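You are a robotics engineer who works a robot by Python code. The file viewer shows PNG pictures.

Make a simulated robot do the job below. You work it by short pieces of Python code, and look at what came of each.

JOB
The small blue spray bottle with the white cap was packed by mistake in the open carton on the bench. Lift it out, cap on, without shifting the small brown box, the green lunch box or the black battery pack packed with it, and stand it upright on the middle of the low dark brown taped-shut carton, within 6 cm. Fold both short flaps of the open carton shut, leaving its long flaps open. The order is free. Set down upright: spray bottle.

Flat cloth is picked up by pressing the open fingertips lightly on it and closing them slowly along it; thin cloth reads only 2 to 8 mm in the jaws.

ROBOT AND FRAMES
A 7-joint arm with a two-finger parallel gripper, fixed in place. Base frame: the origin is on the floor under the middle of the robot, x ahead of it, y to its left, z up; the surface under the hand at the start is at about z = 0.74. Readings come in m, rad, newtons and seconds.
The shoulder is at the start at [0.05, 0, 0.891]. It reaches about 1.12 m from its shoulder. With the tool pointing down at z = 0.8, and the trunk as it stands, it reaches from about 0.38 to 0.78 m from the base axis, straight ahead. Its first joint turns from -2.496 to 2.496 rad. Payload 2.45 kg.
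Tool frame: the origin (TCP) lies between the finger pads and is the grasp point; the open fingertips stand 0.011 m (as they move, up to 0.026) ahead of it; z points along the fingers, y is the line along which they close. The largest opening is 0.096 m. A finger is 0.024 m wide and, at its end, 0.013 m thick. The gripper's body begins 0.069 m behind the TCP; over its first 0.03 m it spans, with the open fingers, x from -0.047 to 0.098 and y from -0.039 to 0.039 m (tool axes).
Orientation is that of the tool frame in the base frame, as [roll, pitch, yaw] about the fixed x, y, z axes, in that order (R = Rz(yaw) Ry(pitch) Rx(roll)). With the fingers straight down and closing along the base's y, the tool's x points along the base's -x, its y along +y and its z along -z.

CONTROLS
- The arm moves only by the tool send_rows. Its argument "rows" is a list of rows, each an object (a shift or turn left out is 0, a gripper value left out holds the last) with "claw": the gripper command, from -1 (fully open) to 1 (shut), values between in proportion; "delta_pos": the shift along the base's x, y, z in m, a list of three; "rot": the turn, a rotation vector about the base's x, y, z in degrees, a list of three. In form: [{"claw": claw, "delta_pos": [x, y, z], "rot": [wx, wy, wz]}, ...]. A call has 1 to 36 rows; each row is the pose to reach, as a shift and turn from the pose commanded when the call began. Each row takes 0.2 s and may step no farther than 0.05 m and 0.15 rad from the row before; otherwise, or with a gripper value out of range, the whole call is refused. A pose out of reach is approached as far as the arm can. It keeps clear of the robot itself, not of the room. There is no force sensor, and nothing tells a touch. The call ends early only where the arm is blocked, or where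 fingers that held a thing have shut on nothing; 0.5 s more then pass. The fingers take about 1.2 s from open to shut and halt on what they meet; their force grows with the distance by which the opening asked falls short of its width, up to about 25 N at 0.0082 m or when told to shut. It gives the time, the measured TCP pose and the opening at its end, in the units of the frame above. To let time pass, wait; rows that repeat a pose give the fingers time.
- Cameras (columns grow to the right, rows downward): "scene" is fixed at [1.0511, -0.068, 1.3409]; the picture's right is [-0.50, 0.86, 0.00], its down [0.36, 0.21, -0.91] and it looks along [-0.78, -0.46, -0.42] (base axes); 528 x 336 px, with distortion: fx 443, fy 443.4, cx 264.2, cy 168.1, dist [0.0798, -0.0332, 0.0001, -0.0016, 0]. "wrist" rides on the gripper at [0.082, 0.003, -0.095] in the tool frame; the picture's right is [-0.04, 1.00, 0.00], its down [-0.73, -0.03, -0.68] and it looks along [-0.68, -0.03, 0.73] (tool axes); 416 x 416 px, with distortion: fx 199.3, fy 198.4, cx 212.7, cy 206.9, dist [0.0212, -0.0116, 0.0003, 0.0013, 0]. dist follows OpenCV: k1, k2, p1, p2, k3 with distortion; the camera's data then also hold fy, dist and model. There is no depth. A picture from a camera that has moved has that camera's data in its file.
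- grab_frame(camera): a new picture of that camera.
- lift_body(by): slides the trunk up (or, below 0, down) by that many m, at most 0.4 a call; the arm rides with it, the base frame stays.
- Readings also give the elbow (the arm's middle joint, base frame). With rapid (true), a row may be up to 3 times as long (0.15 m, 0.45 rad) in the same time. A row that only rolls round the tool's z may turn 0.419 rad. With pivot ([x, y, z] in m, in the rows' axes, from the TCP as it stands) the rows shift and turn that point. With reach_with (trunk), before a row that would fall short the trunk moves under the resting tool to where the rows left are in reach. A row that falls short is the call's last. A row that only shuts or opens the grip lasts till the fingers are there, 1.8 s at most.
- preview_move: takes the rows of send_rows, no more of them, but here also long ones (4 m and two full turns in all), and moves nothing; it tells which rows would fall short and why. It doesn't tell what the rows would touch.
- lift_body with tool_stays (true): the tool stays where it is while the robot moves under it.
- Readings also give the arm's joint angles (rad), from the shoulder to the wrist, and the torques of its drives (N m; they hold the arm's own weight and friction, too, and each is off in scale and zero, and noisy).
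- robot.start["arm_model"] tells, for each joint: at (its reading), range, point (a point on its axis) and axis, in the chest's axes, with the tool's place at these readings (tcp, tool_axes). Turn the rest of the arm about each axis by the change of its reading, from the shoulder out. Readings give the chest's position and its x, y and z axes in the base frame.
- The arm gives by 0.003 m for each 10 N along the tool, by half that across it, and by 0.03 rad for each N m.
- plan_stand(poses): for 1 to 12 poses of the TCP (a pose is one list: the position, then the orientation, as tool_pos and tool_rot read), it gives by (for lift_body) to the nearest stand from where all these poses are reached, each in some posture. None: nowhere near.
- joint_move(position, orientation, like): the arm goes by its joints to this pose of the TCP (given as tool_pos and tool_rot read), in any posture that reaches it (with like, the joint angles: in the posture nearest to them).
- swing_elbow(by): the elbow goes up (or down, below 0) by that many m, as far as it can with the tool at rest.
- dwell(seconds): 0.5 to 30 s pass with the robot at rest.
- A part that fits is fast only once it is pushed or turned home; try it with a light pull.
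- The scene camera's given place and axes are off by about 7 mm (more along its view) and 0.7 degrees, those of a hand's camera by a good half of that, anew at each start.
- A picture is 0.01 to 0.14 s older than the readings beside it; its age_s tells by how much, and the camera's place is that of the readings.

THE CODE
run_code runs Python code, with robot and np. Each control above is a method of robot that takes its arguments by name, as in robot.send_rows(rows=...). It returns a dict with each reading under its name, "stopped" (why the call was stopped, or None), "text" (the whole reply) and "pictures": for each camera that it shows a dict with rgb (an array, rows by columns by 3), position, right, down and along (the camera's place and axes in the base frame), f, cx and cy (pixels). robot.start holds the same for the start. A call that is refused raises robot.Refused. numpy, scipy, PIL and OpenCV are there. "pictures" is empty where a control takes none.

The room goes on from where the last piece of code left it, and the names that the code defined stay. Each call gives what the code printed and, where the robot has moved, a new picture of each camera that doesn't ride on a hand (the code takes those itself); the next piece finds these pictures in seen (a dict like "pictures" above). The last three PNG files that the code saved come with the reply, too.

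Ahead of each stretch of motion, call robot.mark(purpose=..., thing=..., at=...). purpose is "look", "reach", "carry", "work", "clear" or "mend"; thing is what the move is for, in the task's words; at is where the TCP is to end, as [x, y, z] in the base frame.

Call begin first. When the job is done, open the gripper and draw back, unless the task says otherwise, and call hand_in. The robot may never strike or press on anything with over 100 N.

Request:
begin()

```text
The code runs in /workdir/runs/start0.
t: 0.0
tool_pos: [0.5263, -0.1497, 1.103]
tool_rot: [3.141, 0.0, -3.141]
grip_width: 0.0959
joint angles: [0.241, 0.127, 0.047, 0.305, -0.087, 0.511, -0.272]
joint torques: [-0.43, -13.02, -1.32, -4.76, -0.04, -0.26, 0.05]
elbow: [0.3082, -0.0915, 1.4143]
trunk travel left (down, up): [-0.551, 0.089]
chest position: [0.0, -0.0006, 0.9763]
chest axes: [[1.0, -0.0004, 0.0], [0.0004, 1.0, 0.0], [0.0, 0.0, 1.0]]
at 0 s; pictures: scene
```

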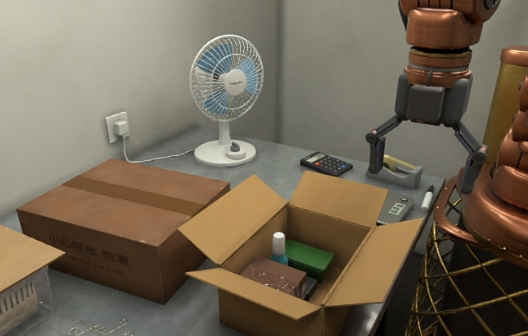

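```python
import cv2, json
from PIL import Image
print({k:(v if k not in('pictures',) else None) for k,v in robot.start.items()})
s=robot.grab_frame(camera='scene'); w=robot.grab_frame(camera='wrist')
print(w['text'])
S0=s['pictures']['scene']; W0=w['pictures']['wrist']
for P in (S0,W0): print({k:v for k,v in P.items() if k!='rgb'})
def save(P,name,sc=3,crop=None):
    im=P['rgb'] if isinstance(P,dict) else P
    if crop: im=im[crop[1]:crop[3],crop[0]:crop[2]]
    Image.fromarray(cv2.resize(np.ascontiguousarray(im).astype(np.uint8),None,fx=sc,fy=sc,interpolation=cv2.INTER_CUBIC)).save(name)
save(S0,'s0.png',3); save(W0,'w0.png',2.5)
```

```text
{'stopped': None, 'text': 't: 0.0\ntool_pos: [0.5263, -0.1497, 1.103]\ntool_rot: [3.141, 0.0, -3.141]\ngrip_width: 0.0959\njoint angles: [0.241, 0.127, 0.047, 0.305, -0.087, 0.511, -0.272]\njoint torques: [-0.43, -13.02, -1.32, -4.76, -0.04, -0.26, 0.05]\nelbow: [0.3082, -0.0915, 1.4143]\ntrunk travel left (down, up): [-0.551, 0.089]\nchest position: [0.0, -0.0006, 0.9763]\nchest axes: [[1.0, -0.0004, 0.0], [0.0004, 1.0, 0.0], [0.0, 0.0, 1.0]]', 't': 0.0, 'tool_pos': [0.5263, -0.1497, 1.103], 'tool_rot': [3.141, 0.0, -3.141], 'grip_width': 0.0959, 'joint angles': [0.241, 0.127, 0.047, 0.305, -0.087, 0.511, -0.272], 'joint torques': [-0.43, -13.02, -1.32, -4.76, -0.04, -0.26, 0.05], 'elbow': [0.3082, -0.0915, 1.4143], 'trunk travel left (down, up)': [-0.551, 0.089], 'chest position': [0.0, -0.0006, 0.9763], 'chest axes': [[1.0, -0.0004, 0.0], [0.0004, 1.0, 0.0], [0.0, 0.0, 1.0]], 'pictures': None, 'arm_model': {'at': [0.24068, 0.12758, 0.04677, 0.30596, -0.08692, 0.51138, -0.27227], 'range': [[-2.46091, 2.46091], [-0.41888, 0.64577], [-0.62832, 0.62832], [-0.29671, 0.64577], [-2.86234, 2.86234], [-0.68068, 0.68068], [-3.00197, 3.00197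]], 'point': [[0.05, 0.0, -0.0849], [0.0757, -0.0064, 0.1366], [0.1255, -0.0219, 0.2659], [0.3101, -0.09, 0.44], [0.3772, -0.1087, 0.4374], [0.5268, -0.1505, 0.338], [0.5268, -0.1505, 0.278]], 'axis': [[0.0, 0.0, -1.0], [0.7151, 2.9135, 0.0001], [1.8018, -0.4422, -0.7471], [1.085, 3.8343, 0.3473], [0.9624, -0.269, -0.0369], [0.8075, 2.8893, 0.0001], [-0.0004, 0.0002, -1.0]], 'slides': [False, False, False, False, False, False, False], 'tcp': [0.5267, -0.1505, 0.1264], 'tool_axes': [[-1.0, 0.0002, 0.0004], [0.0002, 1.0, 0.0002], [-0.0004, 0.0002, -1.0]]}}
taken
{'position': array([ 1.0511, -0.068 ,  1.3409]), 'right': array([-0.5041,  0.8636,  0.    ]), 'down': array([ 0.3647,  0.2129, -0.9065]), 'along': array([-0.7829, -0.4569, -0.4223]), 'f': 443.0, 'cx': 264.2, 'cy': 168.1, 'fy': 443.4, 'dist': array([ 0.0798, -0.0332,  0.0001, -0.0016,  0.    ]), 'model': 'radial', 'age_s': 0.07}
{'position': array([ 0.4448, -0.1479,  1.1978]), 'right': array([4.180e-02, 9.992e-01, 1.000e-04]), 'down': array([ 0.7344, -0.0307,  0.678 ]), 'along': array([ 0.6775, -0.0283, -0.735 ]), 'f': 199.3, 'cx': 212.7, 'cy': 206.9, 'fy': 198.4, 'dist': array([ 0.0212, -0.0116,  0.0003,  0.0013,  0.    ]), 'model': 'radial', 'age_s': 0.038}
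at 0 s; pictures: s0.png, w0.png
```

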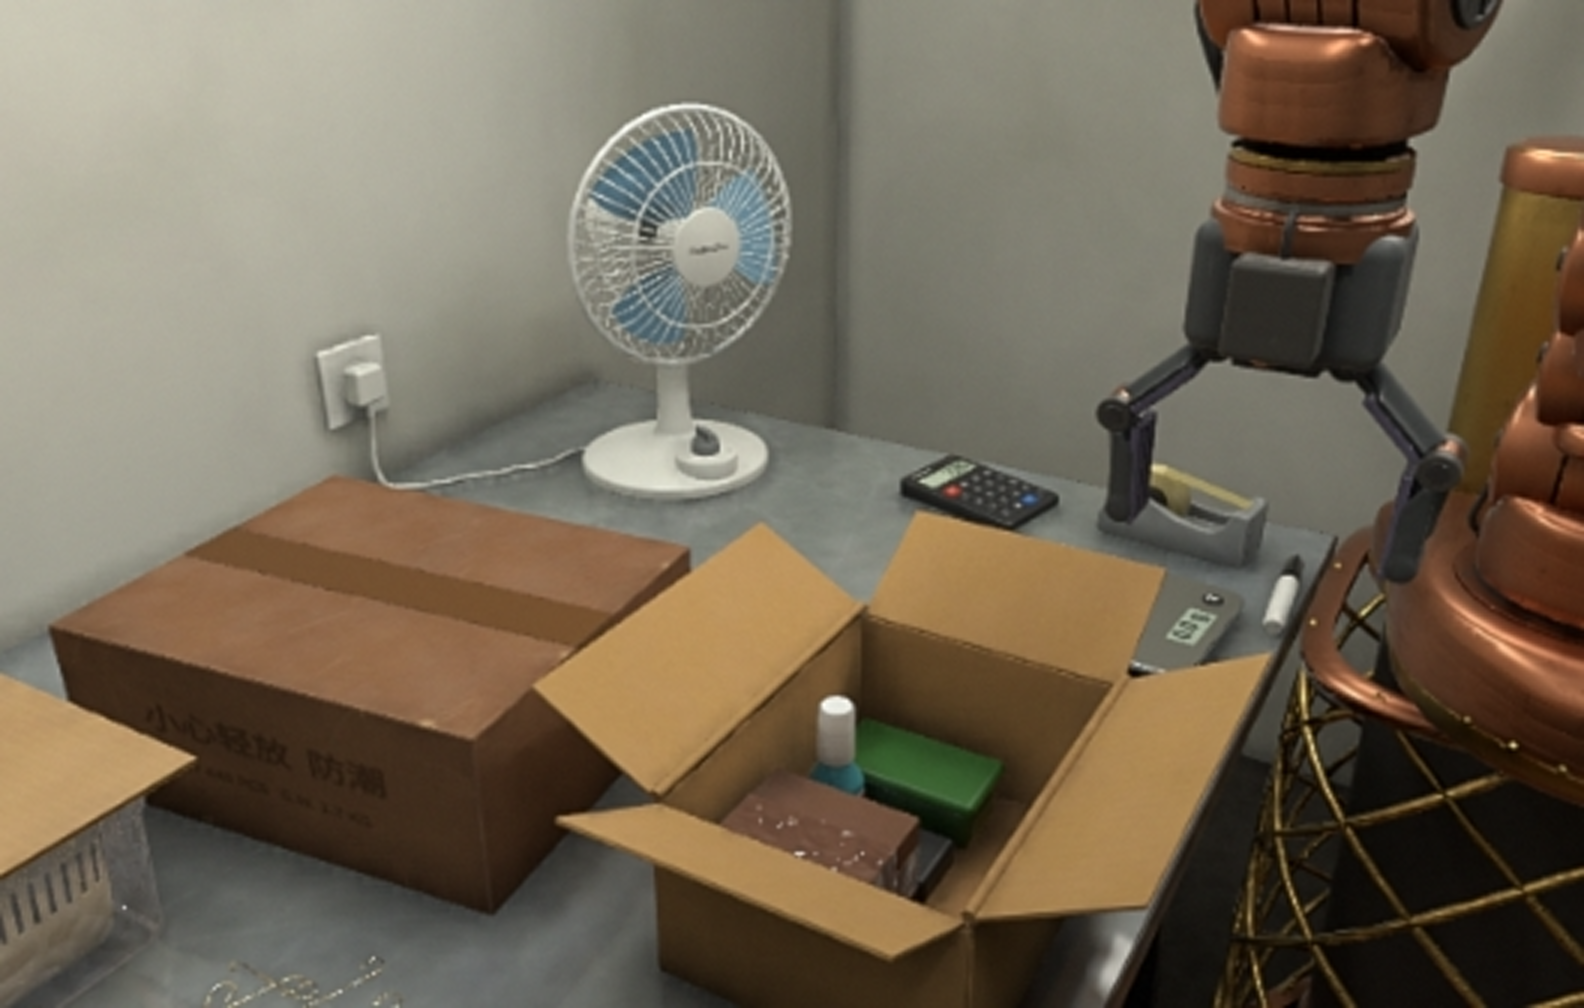

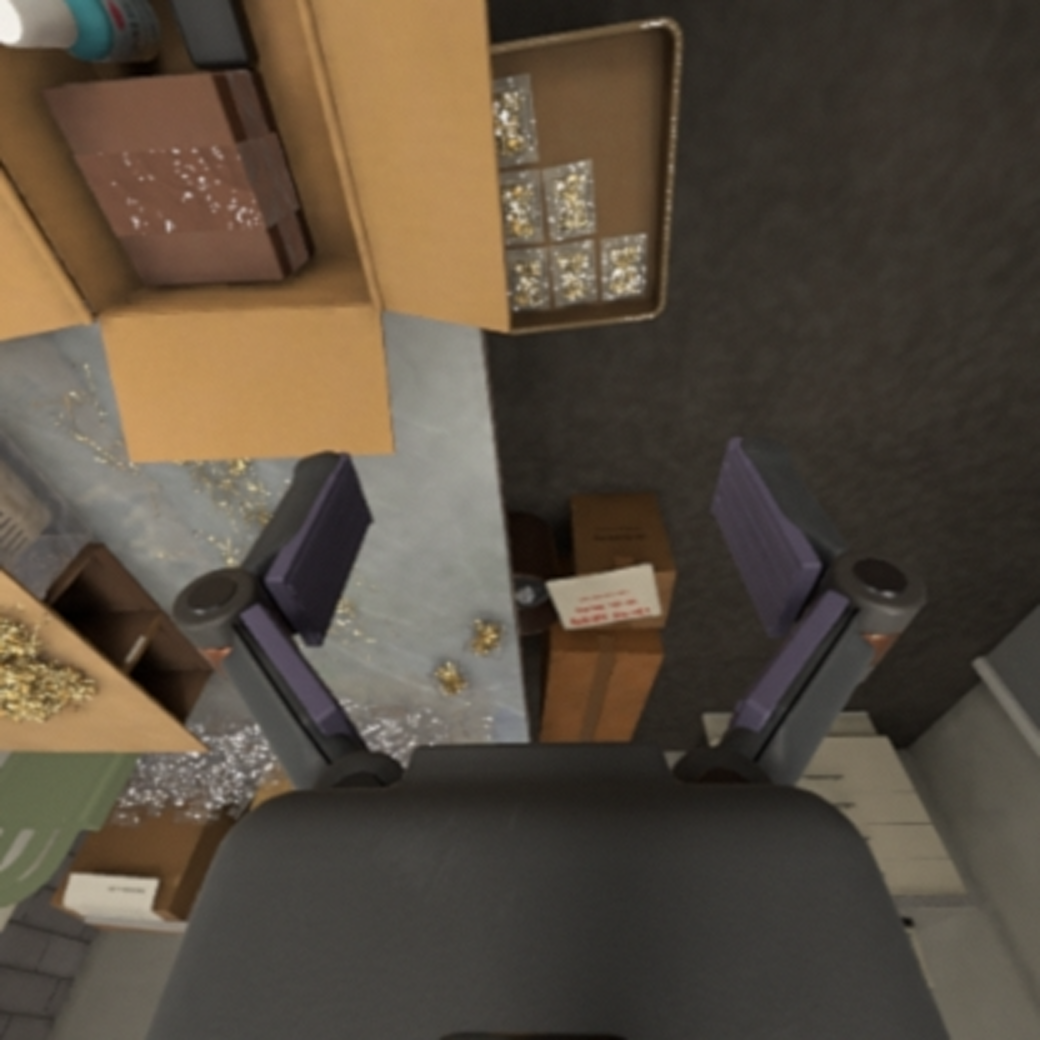

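```python
from scipy.spatial.transform import Rotation as Rot
def Kd(P): return np.array([[P['f'],0,P['cx']],[0,P.get('fy',P['f']),P['cy']],[0,0,1.]]), np.array(P['dist'],float)
def ray(P,u,v):
    K,d=Kd(P); x,y=cv2.undistortPoints(np.array([[[u,v]]],float),K,d)[0,0]
    r=np.array(P['right'])*x+np.array(P['down'])*y+np.array(P['along']); return np.array(P['position']),r/np.linalg.norm(r)
def onz(P,u,v,z):
    o,r=ray(P,u,v); return o+r*(z-o[2])/r[2]
def proj(P,X):
    K,d=Kd(P); X=np.atleast_2d(X)-np.array(P['position']); C=np.c_[X@P['right'],X@P['down'],X@P['along']]
    return cv2.projectPoints(C,np.zeros(3),np.zeros(3),K,d)[0][:,0]
def tri(*obs):
    A=np.zeros((3,3));b=np.zeros(3);L=[]
    for P,u,v in obs:
        o,r=ray(P,u,v);M=np.eye(3)-np.outer(r,r);A+=M;b+=M@o;L.append((M,o))
    X=np.linalg.solve(A,b); return X.round(4),[round(float(np.linalg.norm(M@(X-o))),4) for M,o in L]
def zoom(P,name,crop,sc=6,pts=None,step=10):
    im=P['rgb'][crop[1]:crop[3],crop[0]:crop[2]]
    im=cv2.resize(np.ascontiguousarray(im).astype(np.uint8),None,fx=sc,fy=sc,interpolation=cv2.INTER_CUBIC)
    for x in range((crop[0]+step-1)//step*step,crop[2],step):
        X=int((x-crop[0]+.5)*sc); cv2.line(im,(X,0),(X,8),(255,255,0),1)
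        if x%(2*step)==0: cv2.putText(im,str(x),(X-12,20),0,0.4,(255,255,0),1)
    for y in range((crop[1]+step-1)//step*step,crop[3],step):
        Y=int((y-crop[1]+.5)*sc); cv2.line(im,(0,Y),(8,Y),(255,255,0),1)
        if y%(2*step)==0: cv2.putText(im,str(y),(10,Y+4),0,0.4,(255,255,0),1)
    if pts is not None:
        for u,v in pts:
            cv2.circle(im,(int((u-crop[0]+.5)*sc),int((v-crop[1]+.5)*sc)),3,(255,0,0),1)
    Image.fromarray(im).save(name)
zoom(S0,'a.png',(170,160,430,336),6)
zoom(W0,'b.png',(0,0,220,200),6)
s3=lambda x,y:(S0,(x+.5)/3-.5,(y+.5)/3-.5)
w25=lambda x,y:(W0,(x+.5)/2.5-.5,(y+.5)/2.5-.5)
for n,a,b in [('rim +x,-y',(657,797),(98,317)),('rim +x,+y',(968,918),(381,308)),('sflap tip -y',(557,821),(132,462)),('sflap tip+y',(889,960),(394,453)),('lflap+y tip +x',(1146,905),(510,332)),('cap top',(836,706),(5,25))]:
    print(n,tri(s3(*a),w25(*b)))
```

```text
rim +x,-y (array([ 0.5584, -0.4417,  0.869 ]), [0.0045, 0.0045])
rim +x,+y (array([ 0.5587, -0.2522,  0.8714]), [0.0024, 0.0024])
sflap tip -y (array([ 0.6434, -0.4413,  0.9125]), [0.0026, 0.0026])
sflap tip+y (array([ 0.6431, -0.2552,  0.9121]), [0.0025, 0.0025])
lflap+y tip +x (array([ 0.5584, -0.1676,  0.9185]), [0.0022, 0.0022])
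cap top (array([ 0.4195, -0.403 ,  0.8648]), [0.0028, 0.0028])
at 0 s; pictures: a.png, b.png
```

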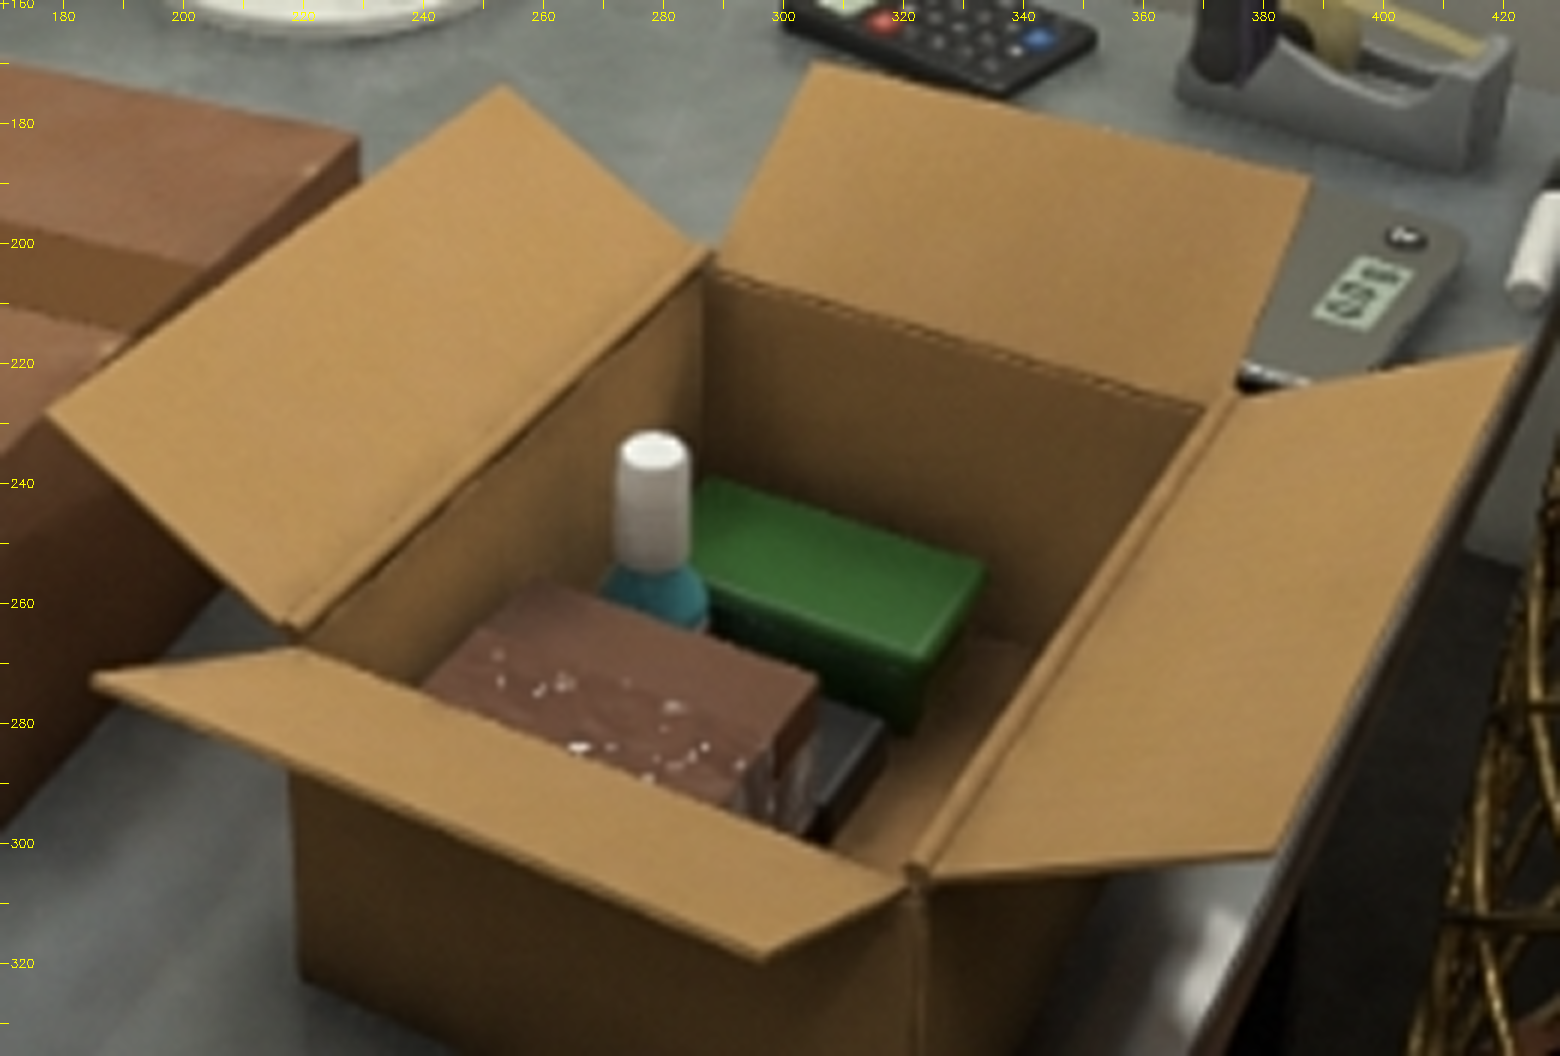

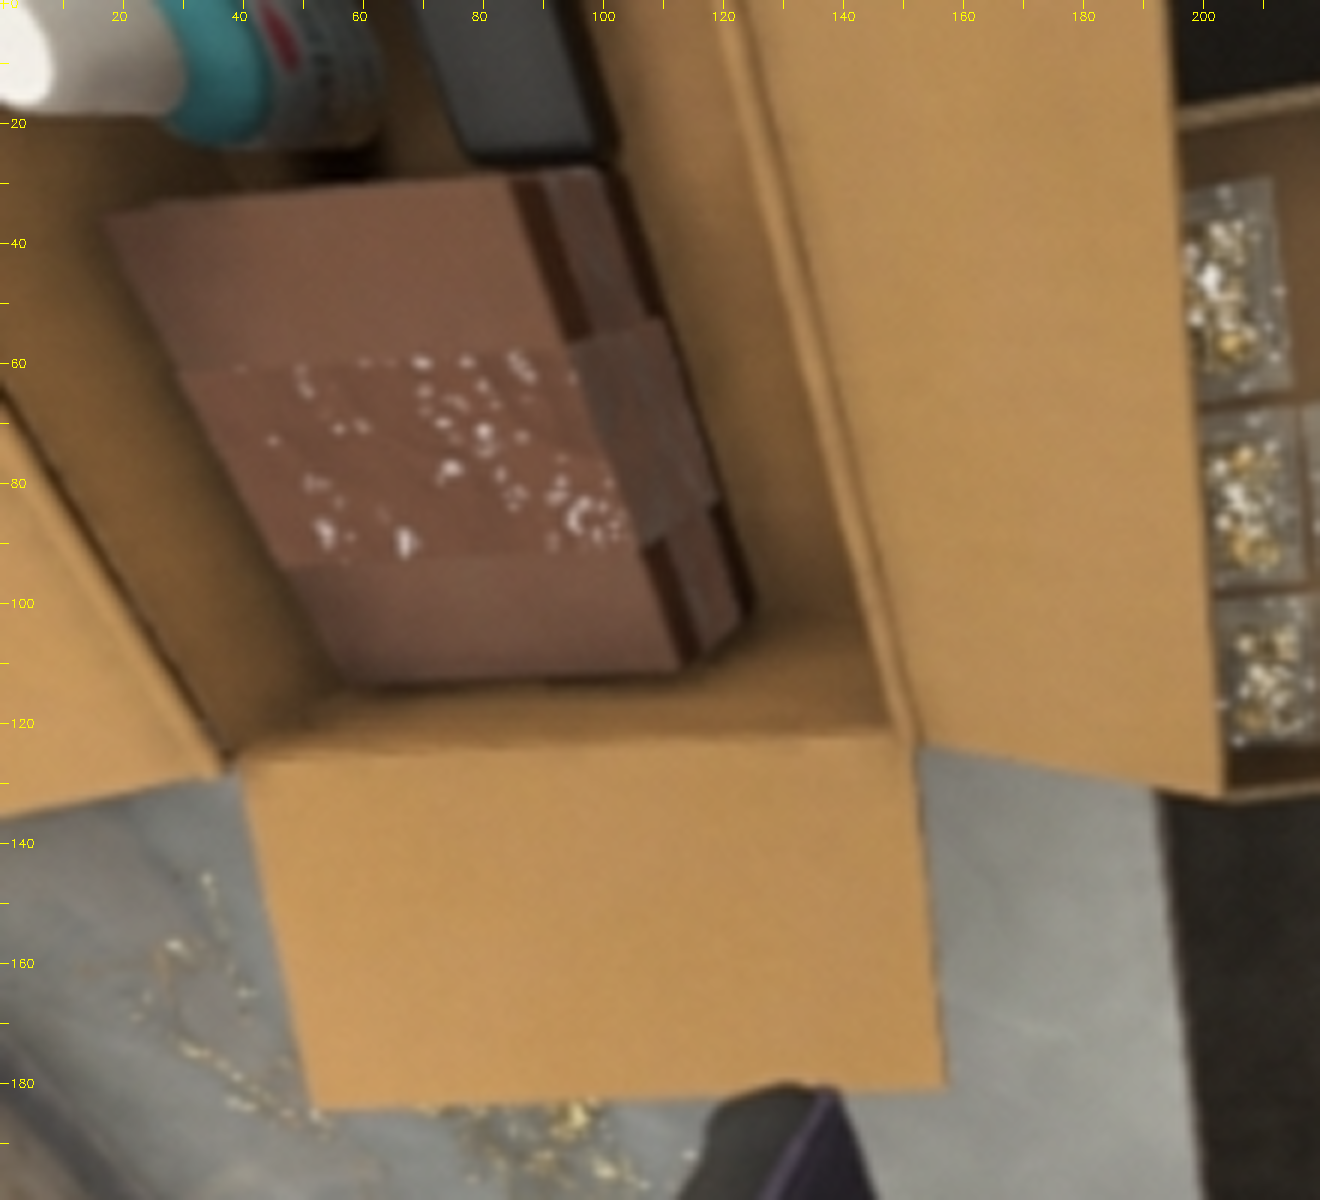

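```python
za=lambda x,y:(170+x/6-.5,160+y/6-.5)
for n,p,z in [('rim++',(915,878),.871),('rim+-',(293,635),.871),('rim--',(712,255),.871),('rim-+',(1230,393),.871),('ftip--',(815,62),.912),('ftip-+',(1312,178),.912),
 ('lf-y +x',(47,411),.918),('lf-y -x',(503,85),.918),('lf+y -x',(1525,346),.918),('lf+y +x',(1273,850),.918),('bottom+-',(302,975),.74),('cap',(654,450),.865)]:
    print(n,onz(S0,*za(*p),z).round(4))
for z in (.74,):
    for p in [(493,912),(147,803),(618,775)]: print('shut bottom',onz(S0,*s3(*p)[1:],z).round(3))
for z in (.83,.84,.85,.86,.87):
    print(z,[onz(S0,*s3(*p)[1:],z).round(3)[:2] for p in [(473,738),(51,628),(333,476),(690,548)]])
zoom(S0,'a.png',(0,140,250,320),6)
print(robot.start['arm_model'])
```

```text
rim++ [ 0.5583 -0.2551  0.871 ]
rim+- [ 0.5575 -0.4464  0.871 ]
rim-- [ 0.3033 -0.4446  0.871 ]
rim-+ [ 0.2989 -0.2564  0.871 ]
ftip-- [ 0.2169 -0.4466  0.912 ]
ftip-+ [ 0.2156 -0.2583  0.912 ]
lf-y +x [ 0.5571 -0.5317  0.918 ]
lf-y -x [ 0.3042 -0.5316  0.918 ]
lf+y -x [ 0.303  -0.1696  0.918 ]
lf+y +x [ 0.5575 -0.1701  0.918 ]
bottom+- [ 0.5535 -0.4522  0.74  ]
cap [ 0.4158 -0.4069  0.865 ]
shut bottom [ 0.568 -0.573  0.74 ]
shut bottom [ 0.603 -0.863  0.74 ]
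shut bottom [ 0.413 -0.592  0.74 ]
0.83 [array([ 0.523, -0.62 ]), array([ 0.57 , -0.989]), array([ 0.267, -1.03 ]), array([ 0.223, -0.654])]
0.84 [array([ 0.534, -0.609]), array([ 0.579, -0.971]), array([ 0.282, -1.011]), array([ 0.239, -0.642])]
0.85 [array([ 0.544, -0.599]), array([ 0.589, -0.953]), array([ 0.297, -0.992]), array([ 0.255, -0.631])]
0.86 [array([ 0.554, -0.588]), array([ 0.598, -0.935]), array([ 0.313, -0.973]), array([ 0.271, -0.619])]
0.87 [array([ 0.565, -0.577]), array([ 0.607, -0.917]), array([ 0.328, -0.954]), array([ 0.287, -0.608])]
{'at': [0.24068, 0.12758, 0.04677, 0.30596, -0.08692, 0.51138, -0.27227], 'range': [[-2.46091, 2.46091], [-0.41888, 0.64577], [-0.62832, 0.62832], [-0.29671, 0.64577], [-2.86234, 2.86234], [-0.68068, 0.68068], [-3.00197, 3.00197]], 'point': [[0.05, 0.0, -0.0849], [0.0757, -0.0064, 0.1366], [0.1255, -0.0219, 0.2659], [0.3101, -0.09, 0.44], [0.3772, -0.1087, 0.4374], [0.5268, -0.1505, 0.338], [0.5268, -0.1505, 0.278]], 'axis': [[0.0, 0.0, -1.0], [0.7151, 2.9135, 0.0001], [1.8018, -0.4422, -0.7471], [1.085, 3.8343, 0.3473], [0.9624, -0.269, -0.0369], [0.8075, 2.8893, 0.0001], [-0.0004, 0.0002, -1.0]], 'slides': [False, False, False, False, False, False, False], 'tcp': [0.5267, -0.1505, 0.1264], 'tool_axes': [[-1.0, 0.0002, 0.0004], [0.0002, 1.0, 0.0002], [-0.0004, 0.0002, -1.0]]}
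at 0 s; pictures: a.png
```

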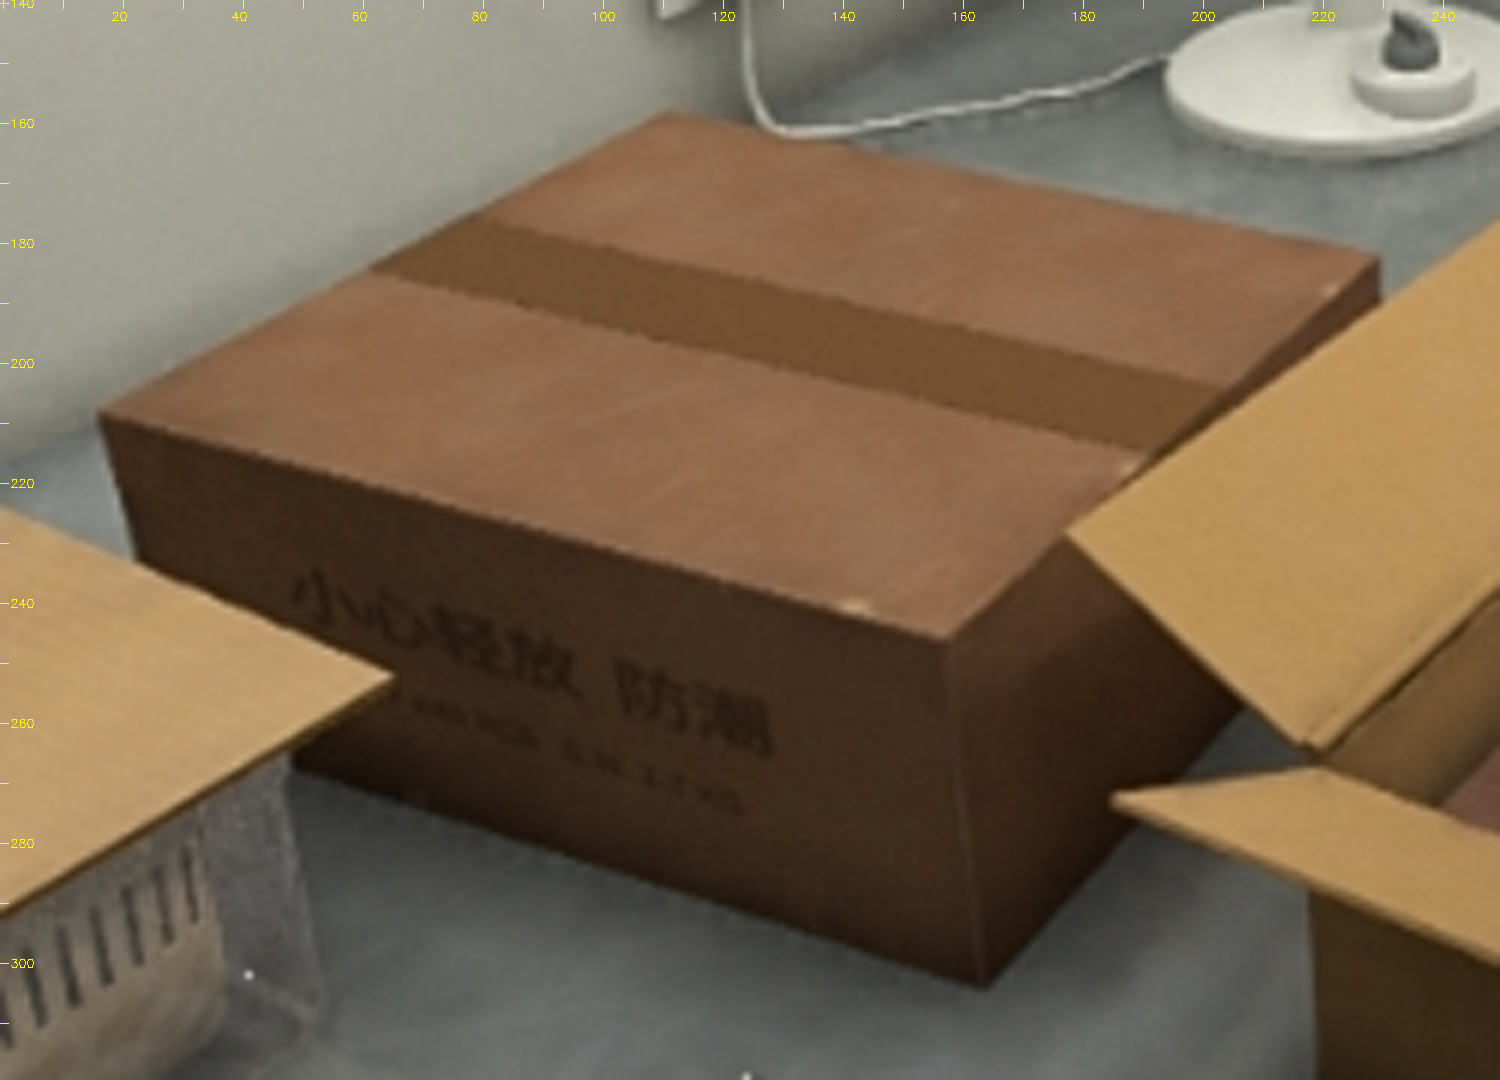

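```python
R0=Rot.from_euler('xyz',robot.start['tool_rot'])
Rdown=Rot.from_matrix(np.diag([-1.,1,-1]))
def ori(yaw,lean=0,leandir=0):
    # yaw about z (deg) from nominal; lean: fingers point out toward horizontal direction leandir (deg)
    d=np.radians(leandir); ax=np.array([np.sin(d),-np.cos(d),0])
    return Rot.from_rotvec(ax*np.radians(lean))*Rot.from_euler('z',yaw,degrees=True)*Rdown
print(ori(0,20,0).apply([0,0,1]))
for p in ([0.448,-0.762,0.94],[0.435,-0.738,0.94],[0.448,-0.762,1.0]):
  for lean in (0,10,20,30):
    r=robot.plan_stand(poses=[p+list(ori(-60,lean,-60).as_euler('xyz'))]); print(p,lean,r['text'])
zb=lambda x,y:(W0,x/6-.5,y/6-.5)
for n,a,b in [('brown -x,-y',(535,575),(104,218)),('brown -x,+y',(817,682),(505,178))]:
    print(n,tri((S0,*za(*a)),zb(*b)))
```

```text
[ 0.34202014  0.         -0.93969262]
[0.448, -0.762, 0.94] 0 by: None
[0.448, -0.762, 0.94] 10 by: None
[0.448, -0.762, 0.94] 20 by: None
[0.448, -0.762, 0.94] 30 by: 0.0
[0.435, -0.738, 0.94] 0 by: None
[0.435, -0.738, 0.94] 10 by: None
[0.435, -0.738, 0.94] 20 by: None
[0.435, -0.738, 0.94] 30 by: 0.0
[0.448, -0.762, 1.0] 0 by: None
[0.448, -0.762, 1.0] 10 by: None
[0.448, -0.762, 1.0] 20 by: None
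[0.448, -0.762, 1.0] 30 by: None
brown -x,-y (array([ 0.4453, -0.4314,  0.8235]), [0.0031, 0.0031])
brown -x,+y (array([ 0.4439, -0.3321,  0.8208]), [0.0023, 0.0023])
at 0 s; pictures: scene
```

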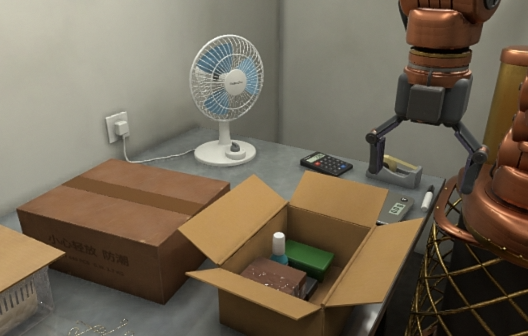

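```python
AM=robot.start['arm_model']
q0=np.array(AM['at']);QR=np.array(AM['range']);PT=np.array(AM['point']);AX=np.array(AM['axis'])
CH0=np.array(robot.start['chest position'])
def fk(q,dz=0,full=False):
    R=np.eye(3);t=np.zeros(3);pts=[]
    for i in range(7):
        pts.append(R@PT[i]+t+CH0+[0,0,dz])
        Ri=Rot.from_rotvec(AX[i]*(q[i]-q0[i])).as_matrix(); ti=PT[i]-Ri@PT[i]
        t=R@ti+t;R=R@Ri
    p=R@np.array(AM['tcp'])+t+CH0+[0,0,dz]; Rt=R@np.array(AM['tool_axes']).T
    return (p,Rt,np.array(pts)) if full else (p,Rt)
from scipy.optimize import least_squares
def ik(p,Rt,qi=None,dz=0,free=False):
    qi=q0 if qi is None else np.array(qi)[:7]
    lo=np.r_[QR[:,0],-0.55 if free else dz-1e-6];hi=np.r_[QR[:,1],0.089 if free else dz+1e-6]
    def f(x):
        pp,RR=fk(x[:7],x[7]); return np.r_[pp-p,0.3*(Rot.from_matrix(RR)*Rt.inv()).as_rotvec(),1e-3*(x[:7]-qi),1e-3*(x[7]-dz)]
    s=least_squares(f,np.clip(np.r_[qi,dz],lo+1e-9,hi-1e-9),bounds=(lo,hi)); return s.x,np.linalg.norm(s.fun[:6])
C=np.array([0.448,-0.762]);u=(C-[0.05,0]);u/=np.linalg.norm(u);print(np.degrees(np.arctan2(u[1],u[0])))
for back in (0,0.02,0.04):
  for z in (0.94,0.98):
    out=[]
    for lean in (0,10,15,20,25,30,35,40):
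        p=np.r_[C-u*back,z]; Rt=ori(-62,lean,-62)
        x,e=ik(p,Rt,free=True)
        r=robot.plan_stand(poses=[list(p)+list(Rt.as_euler('xyz'))])
        out.append((lean,round(e,3),round(x[7],2),r['by']))
    print(back,z,out)
```

```text
-62.421497554448365
0 0.94 [(0, np.float64(0.159), np.float64(0.03), None), (10, np.float64(0.13), np.float64(0.02), None), (15, np.float64(0.116), np.float64(0.02), None), (20, np.float64(0.102), np.float64(0.01), None), (25, np.float64(0.088), np.float64(0.0), None), (30, np.float64(0.075), np.float64(-0.0), 0.0), (35, np.float64(0.063), np.float64(-0.01), 0.0), (40, np.float64(0.051), np.float64(-0.02), 0.0)]
0 0.98 [(0, np.float64(0.159), np.float64(0.07), None), (10, np.float64(0.13), np.float64(0.06), None), (15, np.float64(0.116), np.float64(0.06), None), (20, np.float64(0.102), np.float64(0.05), None), (25, np.float64(0.088), np.float64(0.04), None), (30, np.float64(0.075), np.float64(0.04), None), (35, np.float64(0.063), np.float64(0.03), 0.0), (40, np.float64(0.051), np.float64(0.02), 0.0)]
0.02 0.94 [(0, np.float64(0.142), np.float64(0.03), None), (10, np.float64(0.113), np.float64(0.02), None), (15, np.float64(0.099), np.float64(0.02), None), (20, np.float64(0.085), np.float64(0.01), None), (25, np.float64(0.071), np.float64(0.01), 0.0), (30, np.float64(0.058), np.float64(-0.0), 0.0), (35, np.float64(0.045), np.float64(-0.01), 0.0), (40, np.float64(0.033), np.float64(-0.02), 0.0)]
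0.02 0.98 [(0, np.float64(0.142), np.float64(0.07), None), (10, np.float64(0.113), np.float64(0.06), None), (15, np.float64(0.099), np.float64(0.06), None), (20, np.float64(0.085), np.float64(0.05), None), (25, np.float64(0.071), np.float64(0.05), None), (30, np.float64(0.058), np.float64(0.04), 0.0), (35, np.float64(0.045), np.float64(0.03), 0.0), (40, np.float64(0.033), np.float64(0.02), 0.0)]
0.04 0.94 [(0, np.float64(0.125), np.float64(0.03), None), (10, np.float64(0.096), np.float64(0.03), None), (15, np.float64(0.082), np.float64(0.02), None), (20, np.float64(0.068), np.float64(0.02), 0.0), (25, np.float64(0.054), np.float64(0.01), 0.0), (30, np.float64(0.041), np.float64(0.0), 0.0), (35, np.float64(0.028), np.float64(-0.01), 0.0), (40, np.float64(0.015), np.float64(-0.01), 0.0)]
0.04 0.98 [(0, np.float64(0.125), np.float64(0.07), None), (10, np.float64(0.096), np.float64(0.07), None), (15, np.float64(0.082), np.float64(0.06), None), (20, np.float64(0.068), np.float64(0.06), None), (25, np.float64(0.054), np.float64(0.05), 0.0), (30, np.float64(0.041), np.float64(0.04), 0.0), (35, np.float64(0.028), np.float64(0.03), 0.0), (40, np.float64(0.015), np.float64(0.03), 0.0)]
at 0 s; pictures: scene
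```

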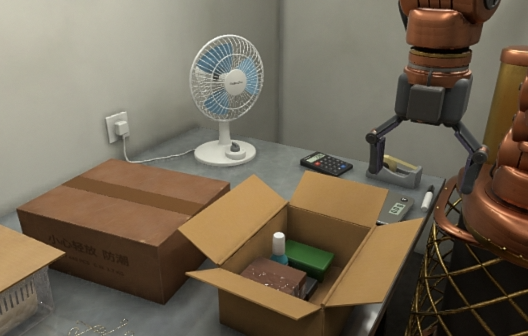

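```python
def avg(cam,n=8):
    Ps=[robot.grab_frame(camera=cam)['pictures'][cam] for _ in range(n)]
    P=dict(Ps[-1]);P['rgb']=np.mean([p['rgb'].astype(float) for p in Ps],0).round().astype(np.uint8);return P
S0=avg('scene');W0=avg('wrist')
def gam(P,g=0.6):
    Q=dict(P);Q['rgb']=(255*(P['rgb']/255.)**g).astype(np.uint8);return Q
for z in (.775,.785,.795,.805):
    print(z,[onz(S0,*za(*p),z).round(3)[:2] for p in [(712,478),(990,563),(925,655)]])
print(onz(S0,*za(912,735),.744))
zoom(gam(S0),'a.png',(240,220,350,310),12,step=5)
zoom(gam(S0),'b.png',(350,40,510,210),7)
zoom(gam(W0),'c.png',(50,160,390,340),4)
```

```text
0.775 [array([ 0.301, -0.443]), array([ 0.298, -0.334]), array([ 0.358, -0.333])]
0.785 [array([ 0.314, -0.437]), array([ 0.311, -0.329]), array([ 0.37 , -0.328])]
0.795 [array([ 0.328, -0.43 ]), array([ 0.325, -0.324]), array([ 0.382, -0.323])]
0.805 [array([ 0.341, -0.423]), array([ 0.338, -0.32 ]), array([ 0.395, -0.319])]
[ 0.36209766 -0.33403066  0.744     ]
at 0 s; pictures: a.png, b.png, c.png
```

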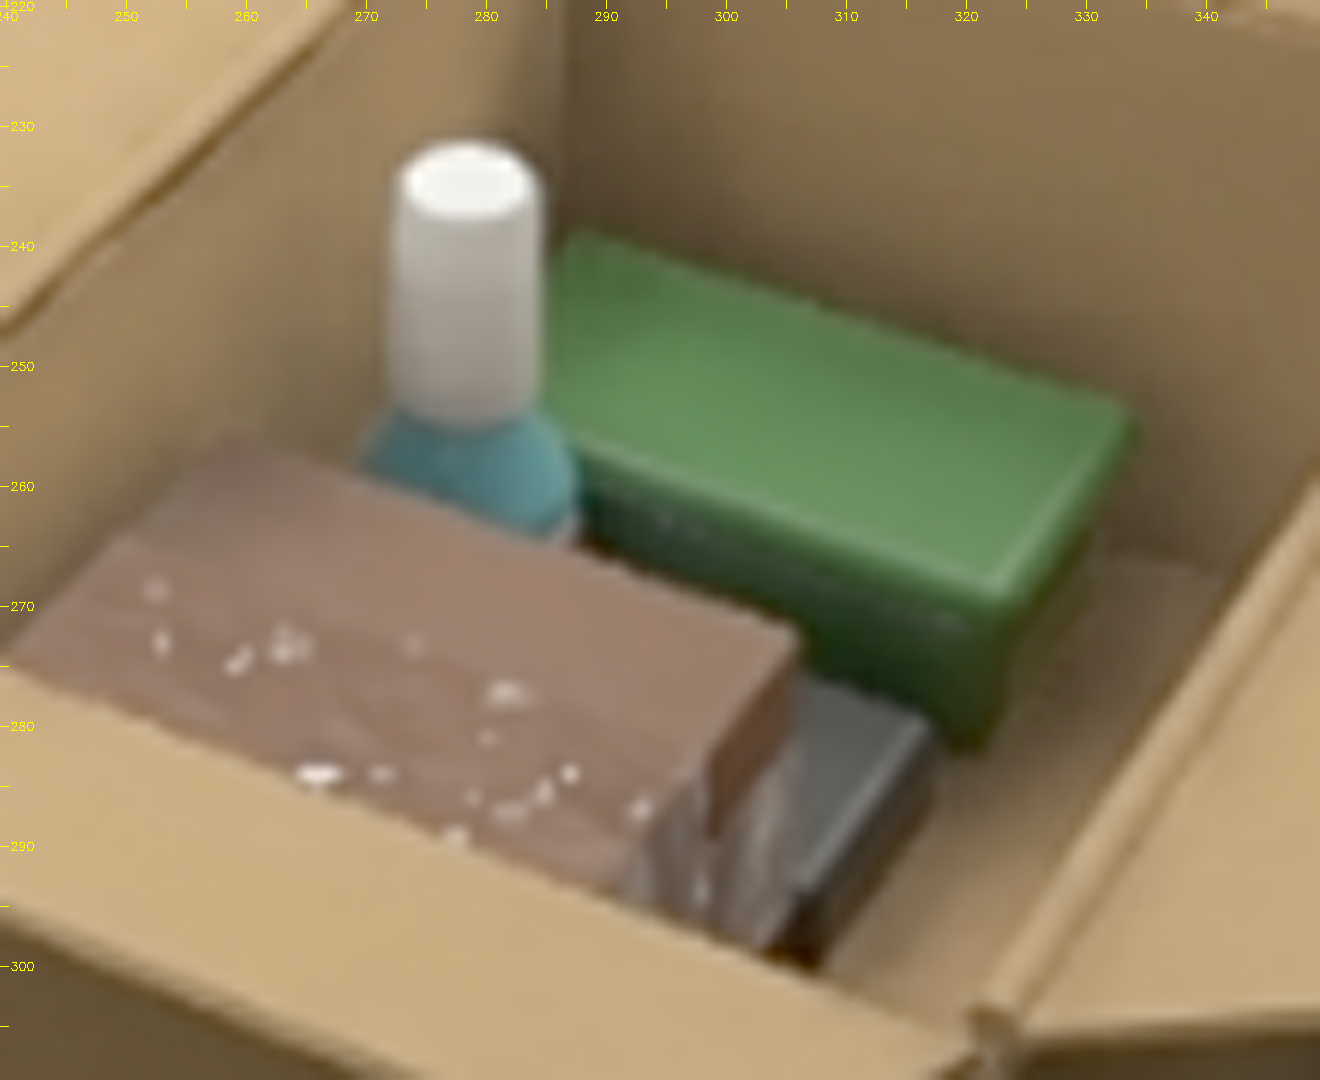

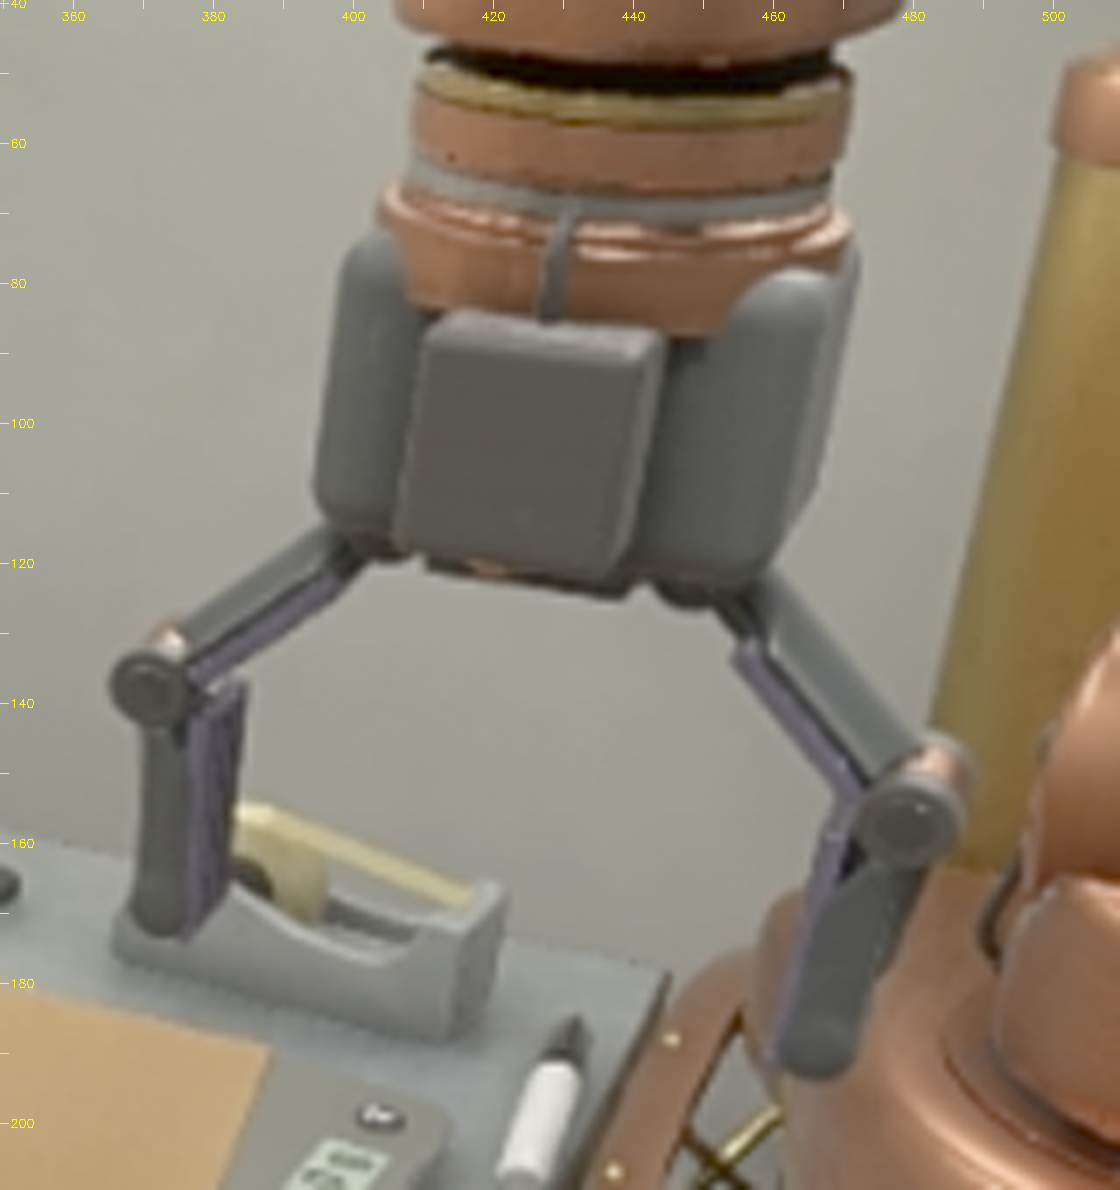

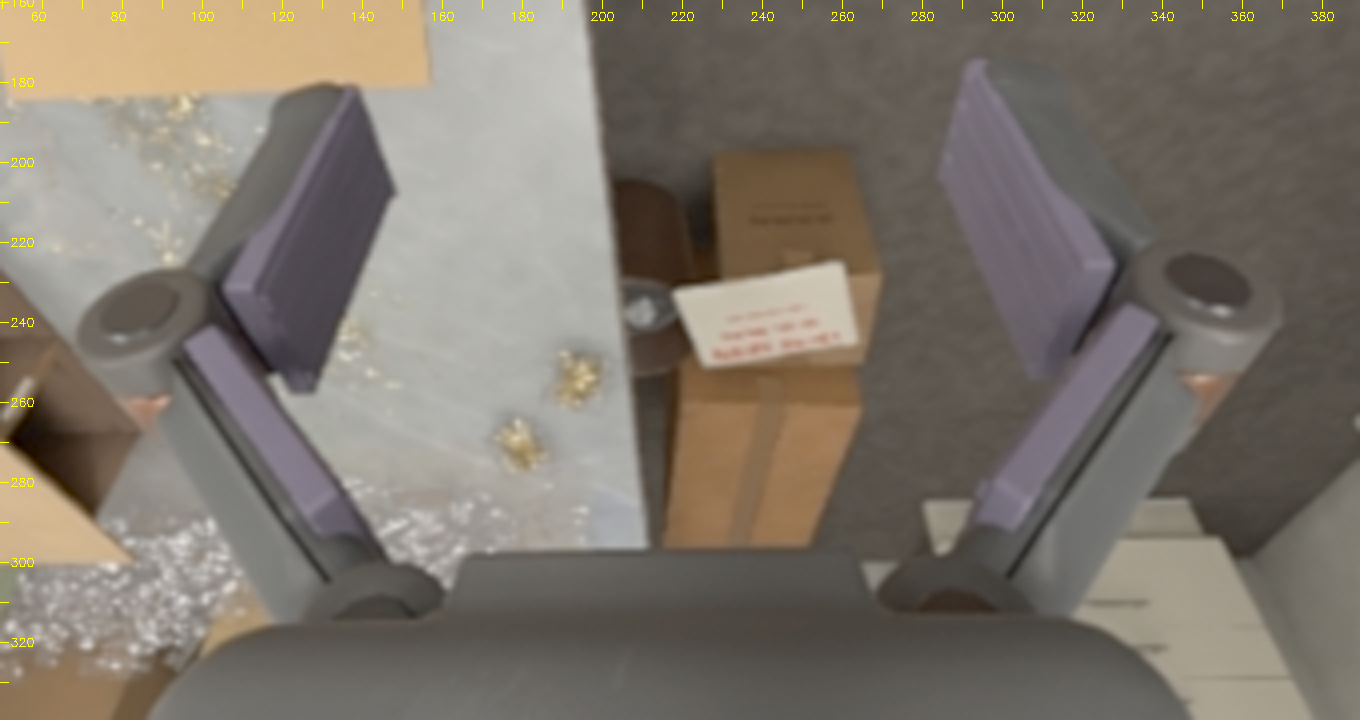

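```python
from scipy.interpolate import CubicSpline, PchipInterpolator
from scipy.spatial.transform import RotationSpline, Slerp
cmd={'p':np.array(robot.start['tool_pos']),'R':R0,'c':-1.0}
claw=lambda w: float(np.clip(1-w/0.048,-1,1))
def torows(poses):
    return [dict(claw=float(c),delta_pos=[float(v) for v in np.array(p)-cmd['p']],rot=[float(v) for v in (R*cmd['R'].inv()).as_rotvec(degrees=True)]) for p,R,c in poses]
def path(wps,v=0.18,w=0.55,ramp=0.5):
    W=[(cmd['p'],cmd['R'],cmd['c'])]+[tuple(x[:3]) for x in wps]
    P=np.array([x[0] for x in W],float);Rs=Rot.concatenate([x[1] for x in W]);Cs=np.array([x[2] for x in W])
    vs=[x[3] if len(x)>3 else v for x in wps]
    d=[max(np.linalg.norm(P[i+1]-P[i])/vs[i],(Rs[i+1]*Rs[i].inv()).magnitude()/w,0.02) for i in range(len(W)-1)]
    T=np.r_[0,np.cumsum(d)];fp=PchipInterpolator(T,P);fc=PchipInterpolator(T,Cs)
    fr=PchipInterpolator(T,(Rs*Rs[0].inv()).as_rotvec())
    ramp=min(ramp,T[-1]);tot=T[-1]+ramp;n=int(np.ceil(tot/0.2));out=[]
    for k in range(1,n+1):
        t=tot*k/n
        s=t*t/(2*ramp) if t<ramp else (T[-1]-(tot-t)**2/(2*ramp) if t>tot-ramp else t-ramp/2)
        out.append((fp(s),Rot.from_rotvec(fr(s))*Rs[0],float(np.clip(fc(s),-1,1))))
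    return out
def run(poses,**kw):
    r=robot.send_rows(rows=torows(poses),**kw)
    if r['stopped'] is None: cmd.update(p=np.array(poses[-1][0]),R=poses[-1][1],c=poses[-1][2])
    else: cmd.update(p=np.array(r['tool_pos']),R=Rot.from_euler('xyz',r['tool_rot']))
    print(r['text']);print('err',(np.array(r['tool_pos'])-poses[-1][0]).round(4),(Rot.from_euler('xyz',r['tool_rot'])*poses[-1][1].inv()).as_rotvec(degrees=True).round(2))
    return r
Rg=ori(-65,35,-65);zg=Rg.apply([0,0,1])
G=np.array([0.418,-0.404,0.848]);Tg=G-0.012*zg;pre=Tg-0.06*zg+[0,0,0.025]
Pl=np.array([0.443,-0.752,0.872+0.105])-0.012*zg
seq=[(pre,Rg,0),(Tg,Rg,0),(Tg+[0,0,0.21],Rg,0),(np.r_[0.43,-0.58,Tg[2]+0.21],Rg,0),(Pl+[0,0,0.03],Rg,0),(Pl,Rg,0),(Pl-0.08*zg,Rg,0)]
print(robot.preview_move(rows=torows(seq))['text'])
for p,opts in [([0.665,-0.33,0.905],[(0,0,0),(0,10,180),(0,20,180),(0,20,-135),(0,30,-135),(0,30,-120),(0,45,-120)]),([0.665,-0.29,0.905],[(0,10,180),(0,15,180),(0,20,180),(0,20,-135),(0,30,-135),(0,40,-135),(0,45,-120)]),([0.19,-0.36,0.905],[(0,0,0),(0,15,0),(0,25,0),(0,35,0),(-90,25,0),(-65,35,-45)])]:
    for o in opts: print(p,o,robot.plan_stand(poses=[p+list(ori(*o).as_euler('xyz'))])['by'])
```

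```text
every row is in reach
[0.665, -0.33, 0.905] (0, 0, 0) 0.0
[0.665, -0.33, 0.905] (0, 10, 180) None
[0.665, -0.33, 0.905] (0, 20, 180) None
[0.665, -0.33, 0.905] (0, 20, -135) 0.0
[0.665, -0.33, 0.905] (0, 30, -135) None
[0.665, -0.33, 0.905] (0, 30, -120) 0.0
[0.665, -0.33, 0.905] (0, 45, -120) 0.0
[0.665, -0.29, 0.905] (0, 10, 180) 0.0
[0.665, -0.29, 0.905] (0, 15, 180) None
[0.665, -0.29, 0.905] (0, 20, 180) None
[0.665, -0.29, 0.905] (0, 20, -135) 0.0
[0.665, -0.29, 0.905] (0, 30, -135) 0.0
[0.665, -0.29, 0.905] (0, 40, -135) None
[0.665, -0.29, 0.905] (0, 45, -120) 0.0
[0.19, -0.36, 0.905] (0, 0, 0) 0.0
[0.19, -0.36, 0.905] (0, 15, 0) 0.0
[0.19, -0.36, 0.905] (0, 25, 0) 0.0
[0.19, -0.36, 0.905] (0, 35, 0) 0.0
[0.19, -0.36, 0.905] (-90, 25, 0) 0.0
[0.19, -0.36, 0.905] (-65, 35, -45) -0.2
at 0 s; pictures: scene
```

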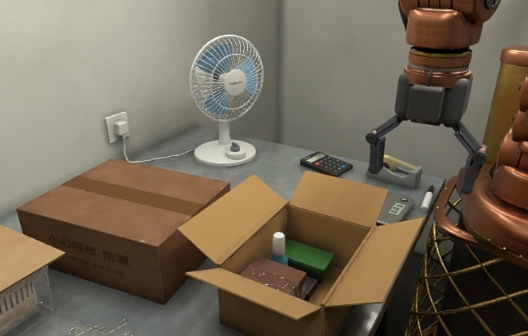

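```python
robot.mark(purpose='reach',thing='small blue spray bottle',at=[float(v) for v in Tg])
ps=path([(pre,Rg,claw(0.052))],v=0.18,w=0.55);print(len(ps))
print(robot.preview_move(rows=torows(ps))['text'])
r=run(ps)
S1=avg('scene');W1=avg('wrist')
save(S1,'s.png',3);save(W1,'w.png',3)
```

```text
15
every row is in reach
t: 3.6
tool_pos: [0.4014, -0.3666, 0.9313]
tool_rot: [3.141, 0.609, 2.008]
grip_width: 0.0512
joint angles: [0.698, 0.091, -0.175, 0.588, 0.168, -0.005, 0.454]
joint torques: [-1.0, -11.63, 0.47, -2.95, -0.02, -1.0, 0.07]
elbow: [0.2842, -0.1207, 1.3293]
joints allow a turn about the tool's z of: [4.538, -5.411]
trunk travel left (down, up): [-0.551, 0.089]
chest position: [0.0, -0.0006, 0.9763]
chest axes: [[1.0, 0.0, 0.0], [0.0, 1.0, 0.0], [0.0, 0.0, 1.0]]
err [ 0.0009 -0.     -0.0007] [0.11 0.02 0.07]
at 4 s; pictures: scene, s.png, w.png
```

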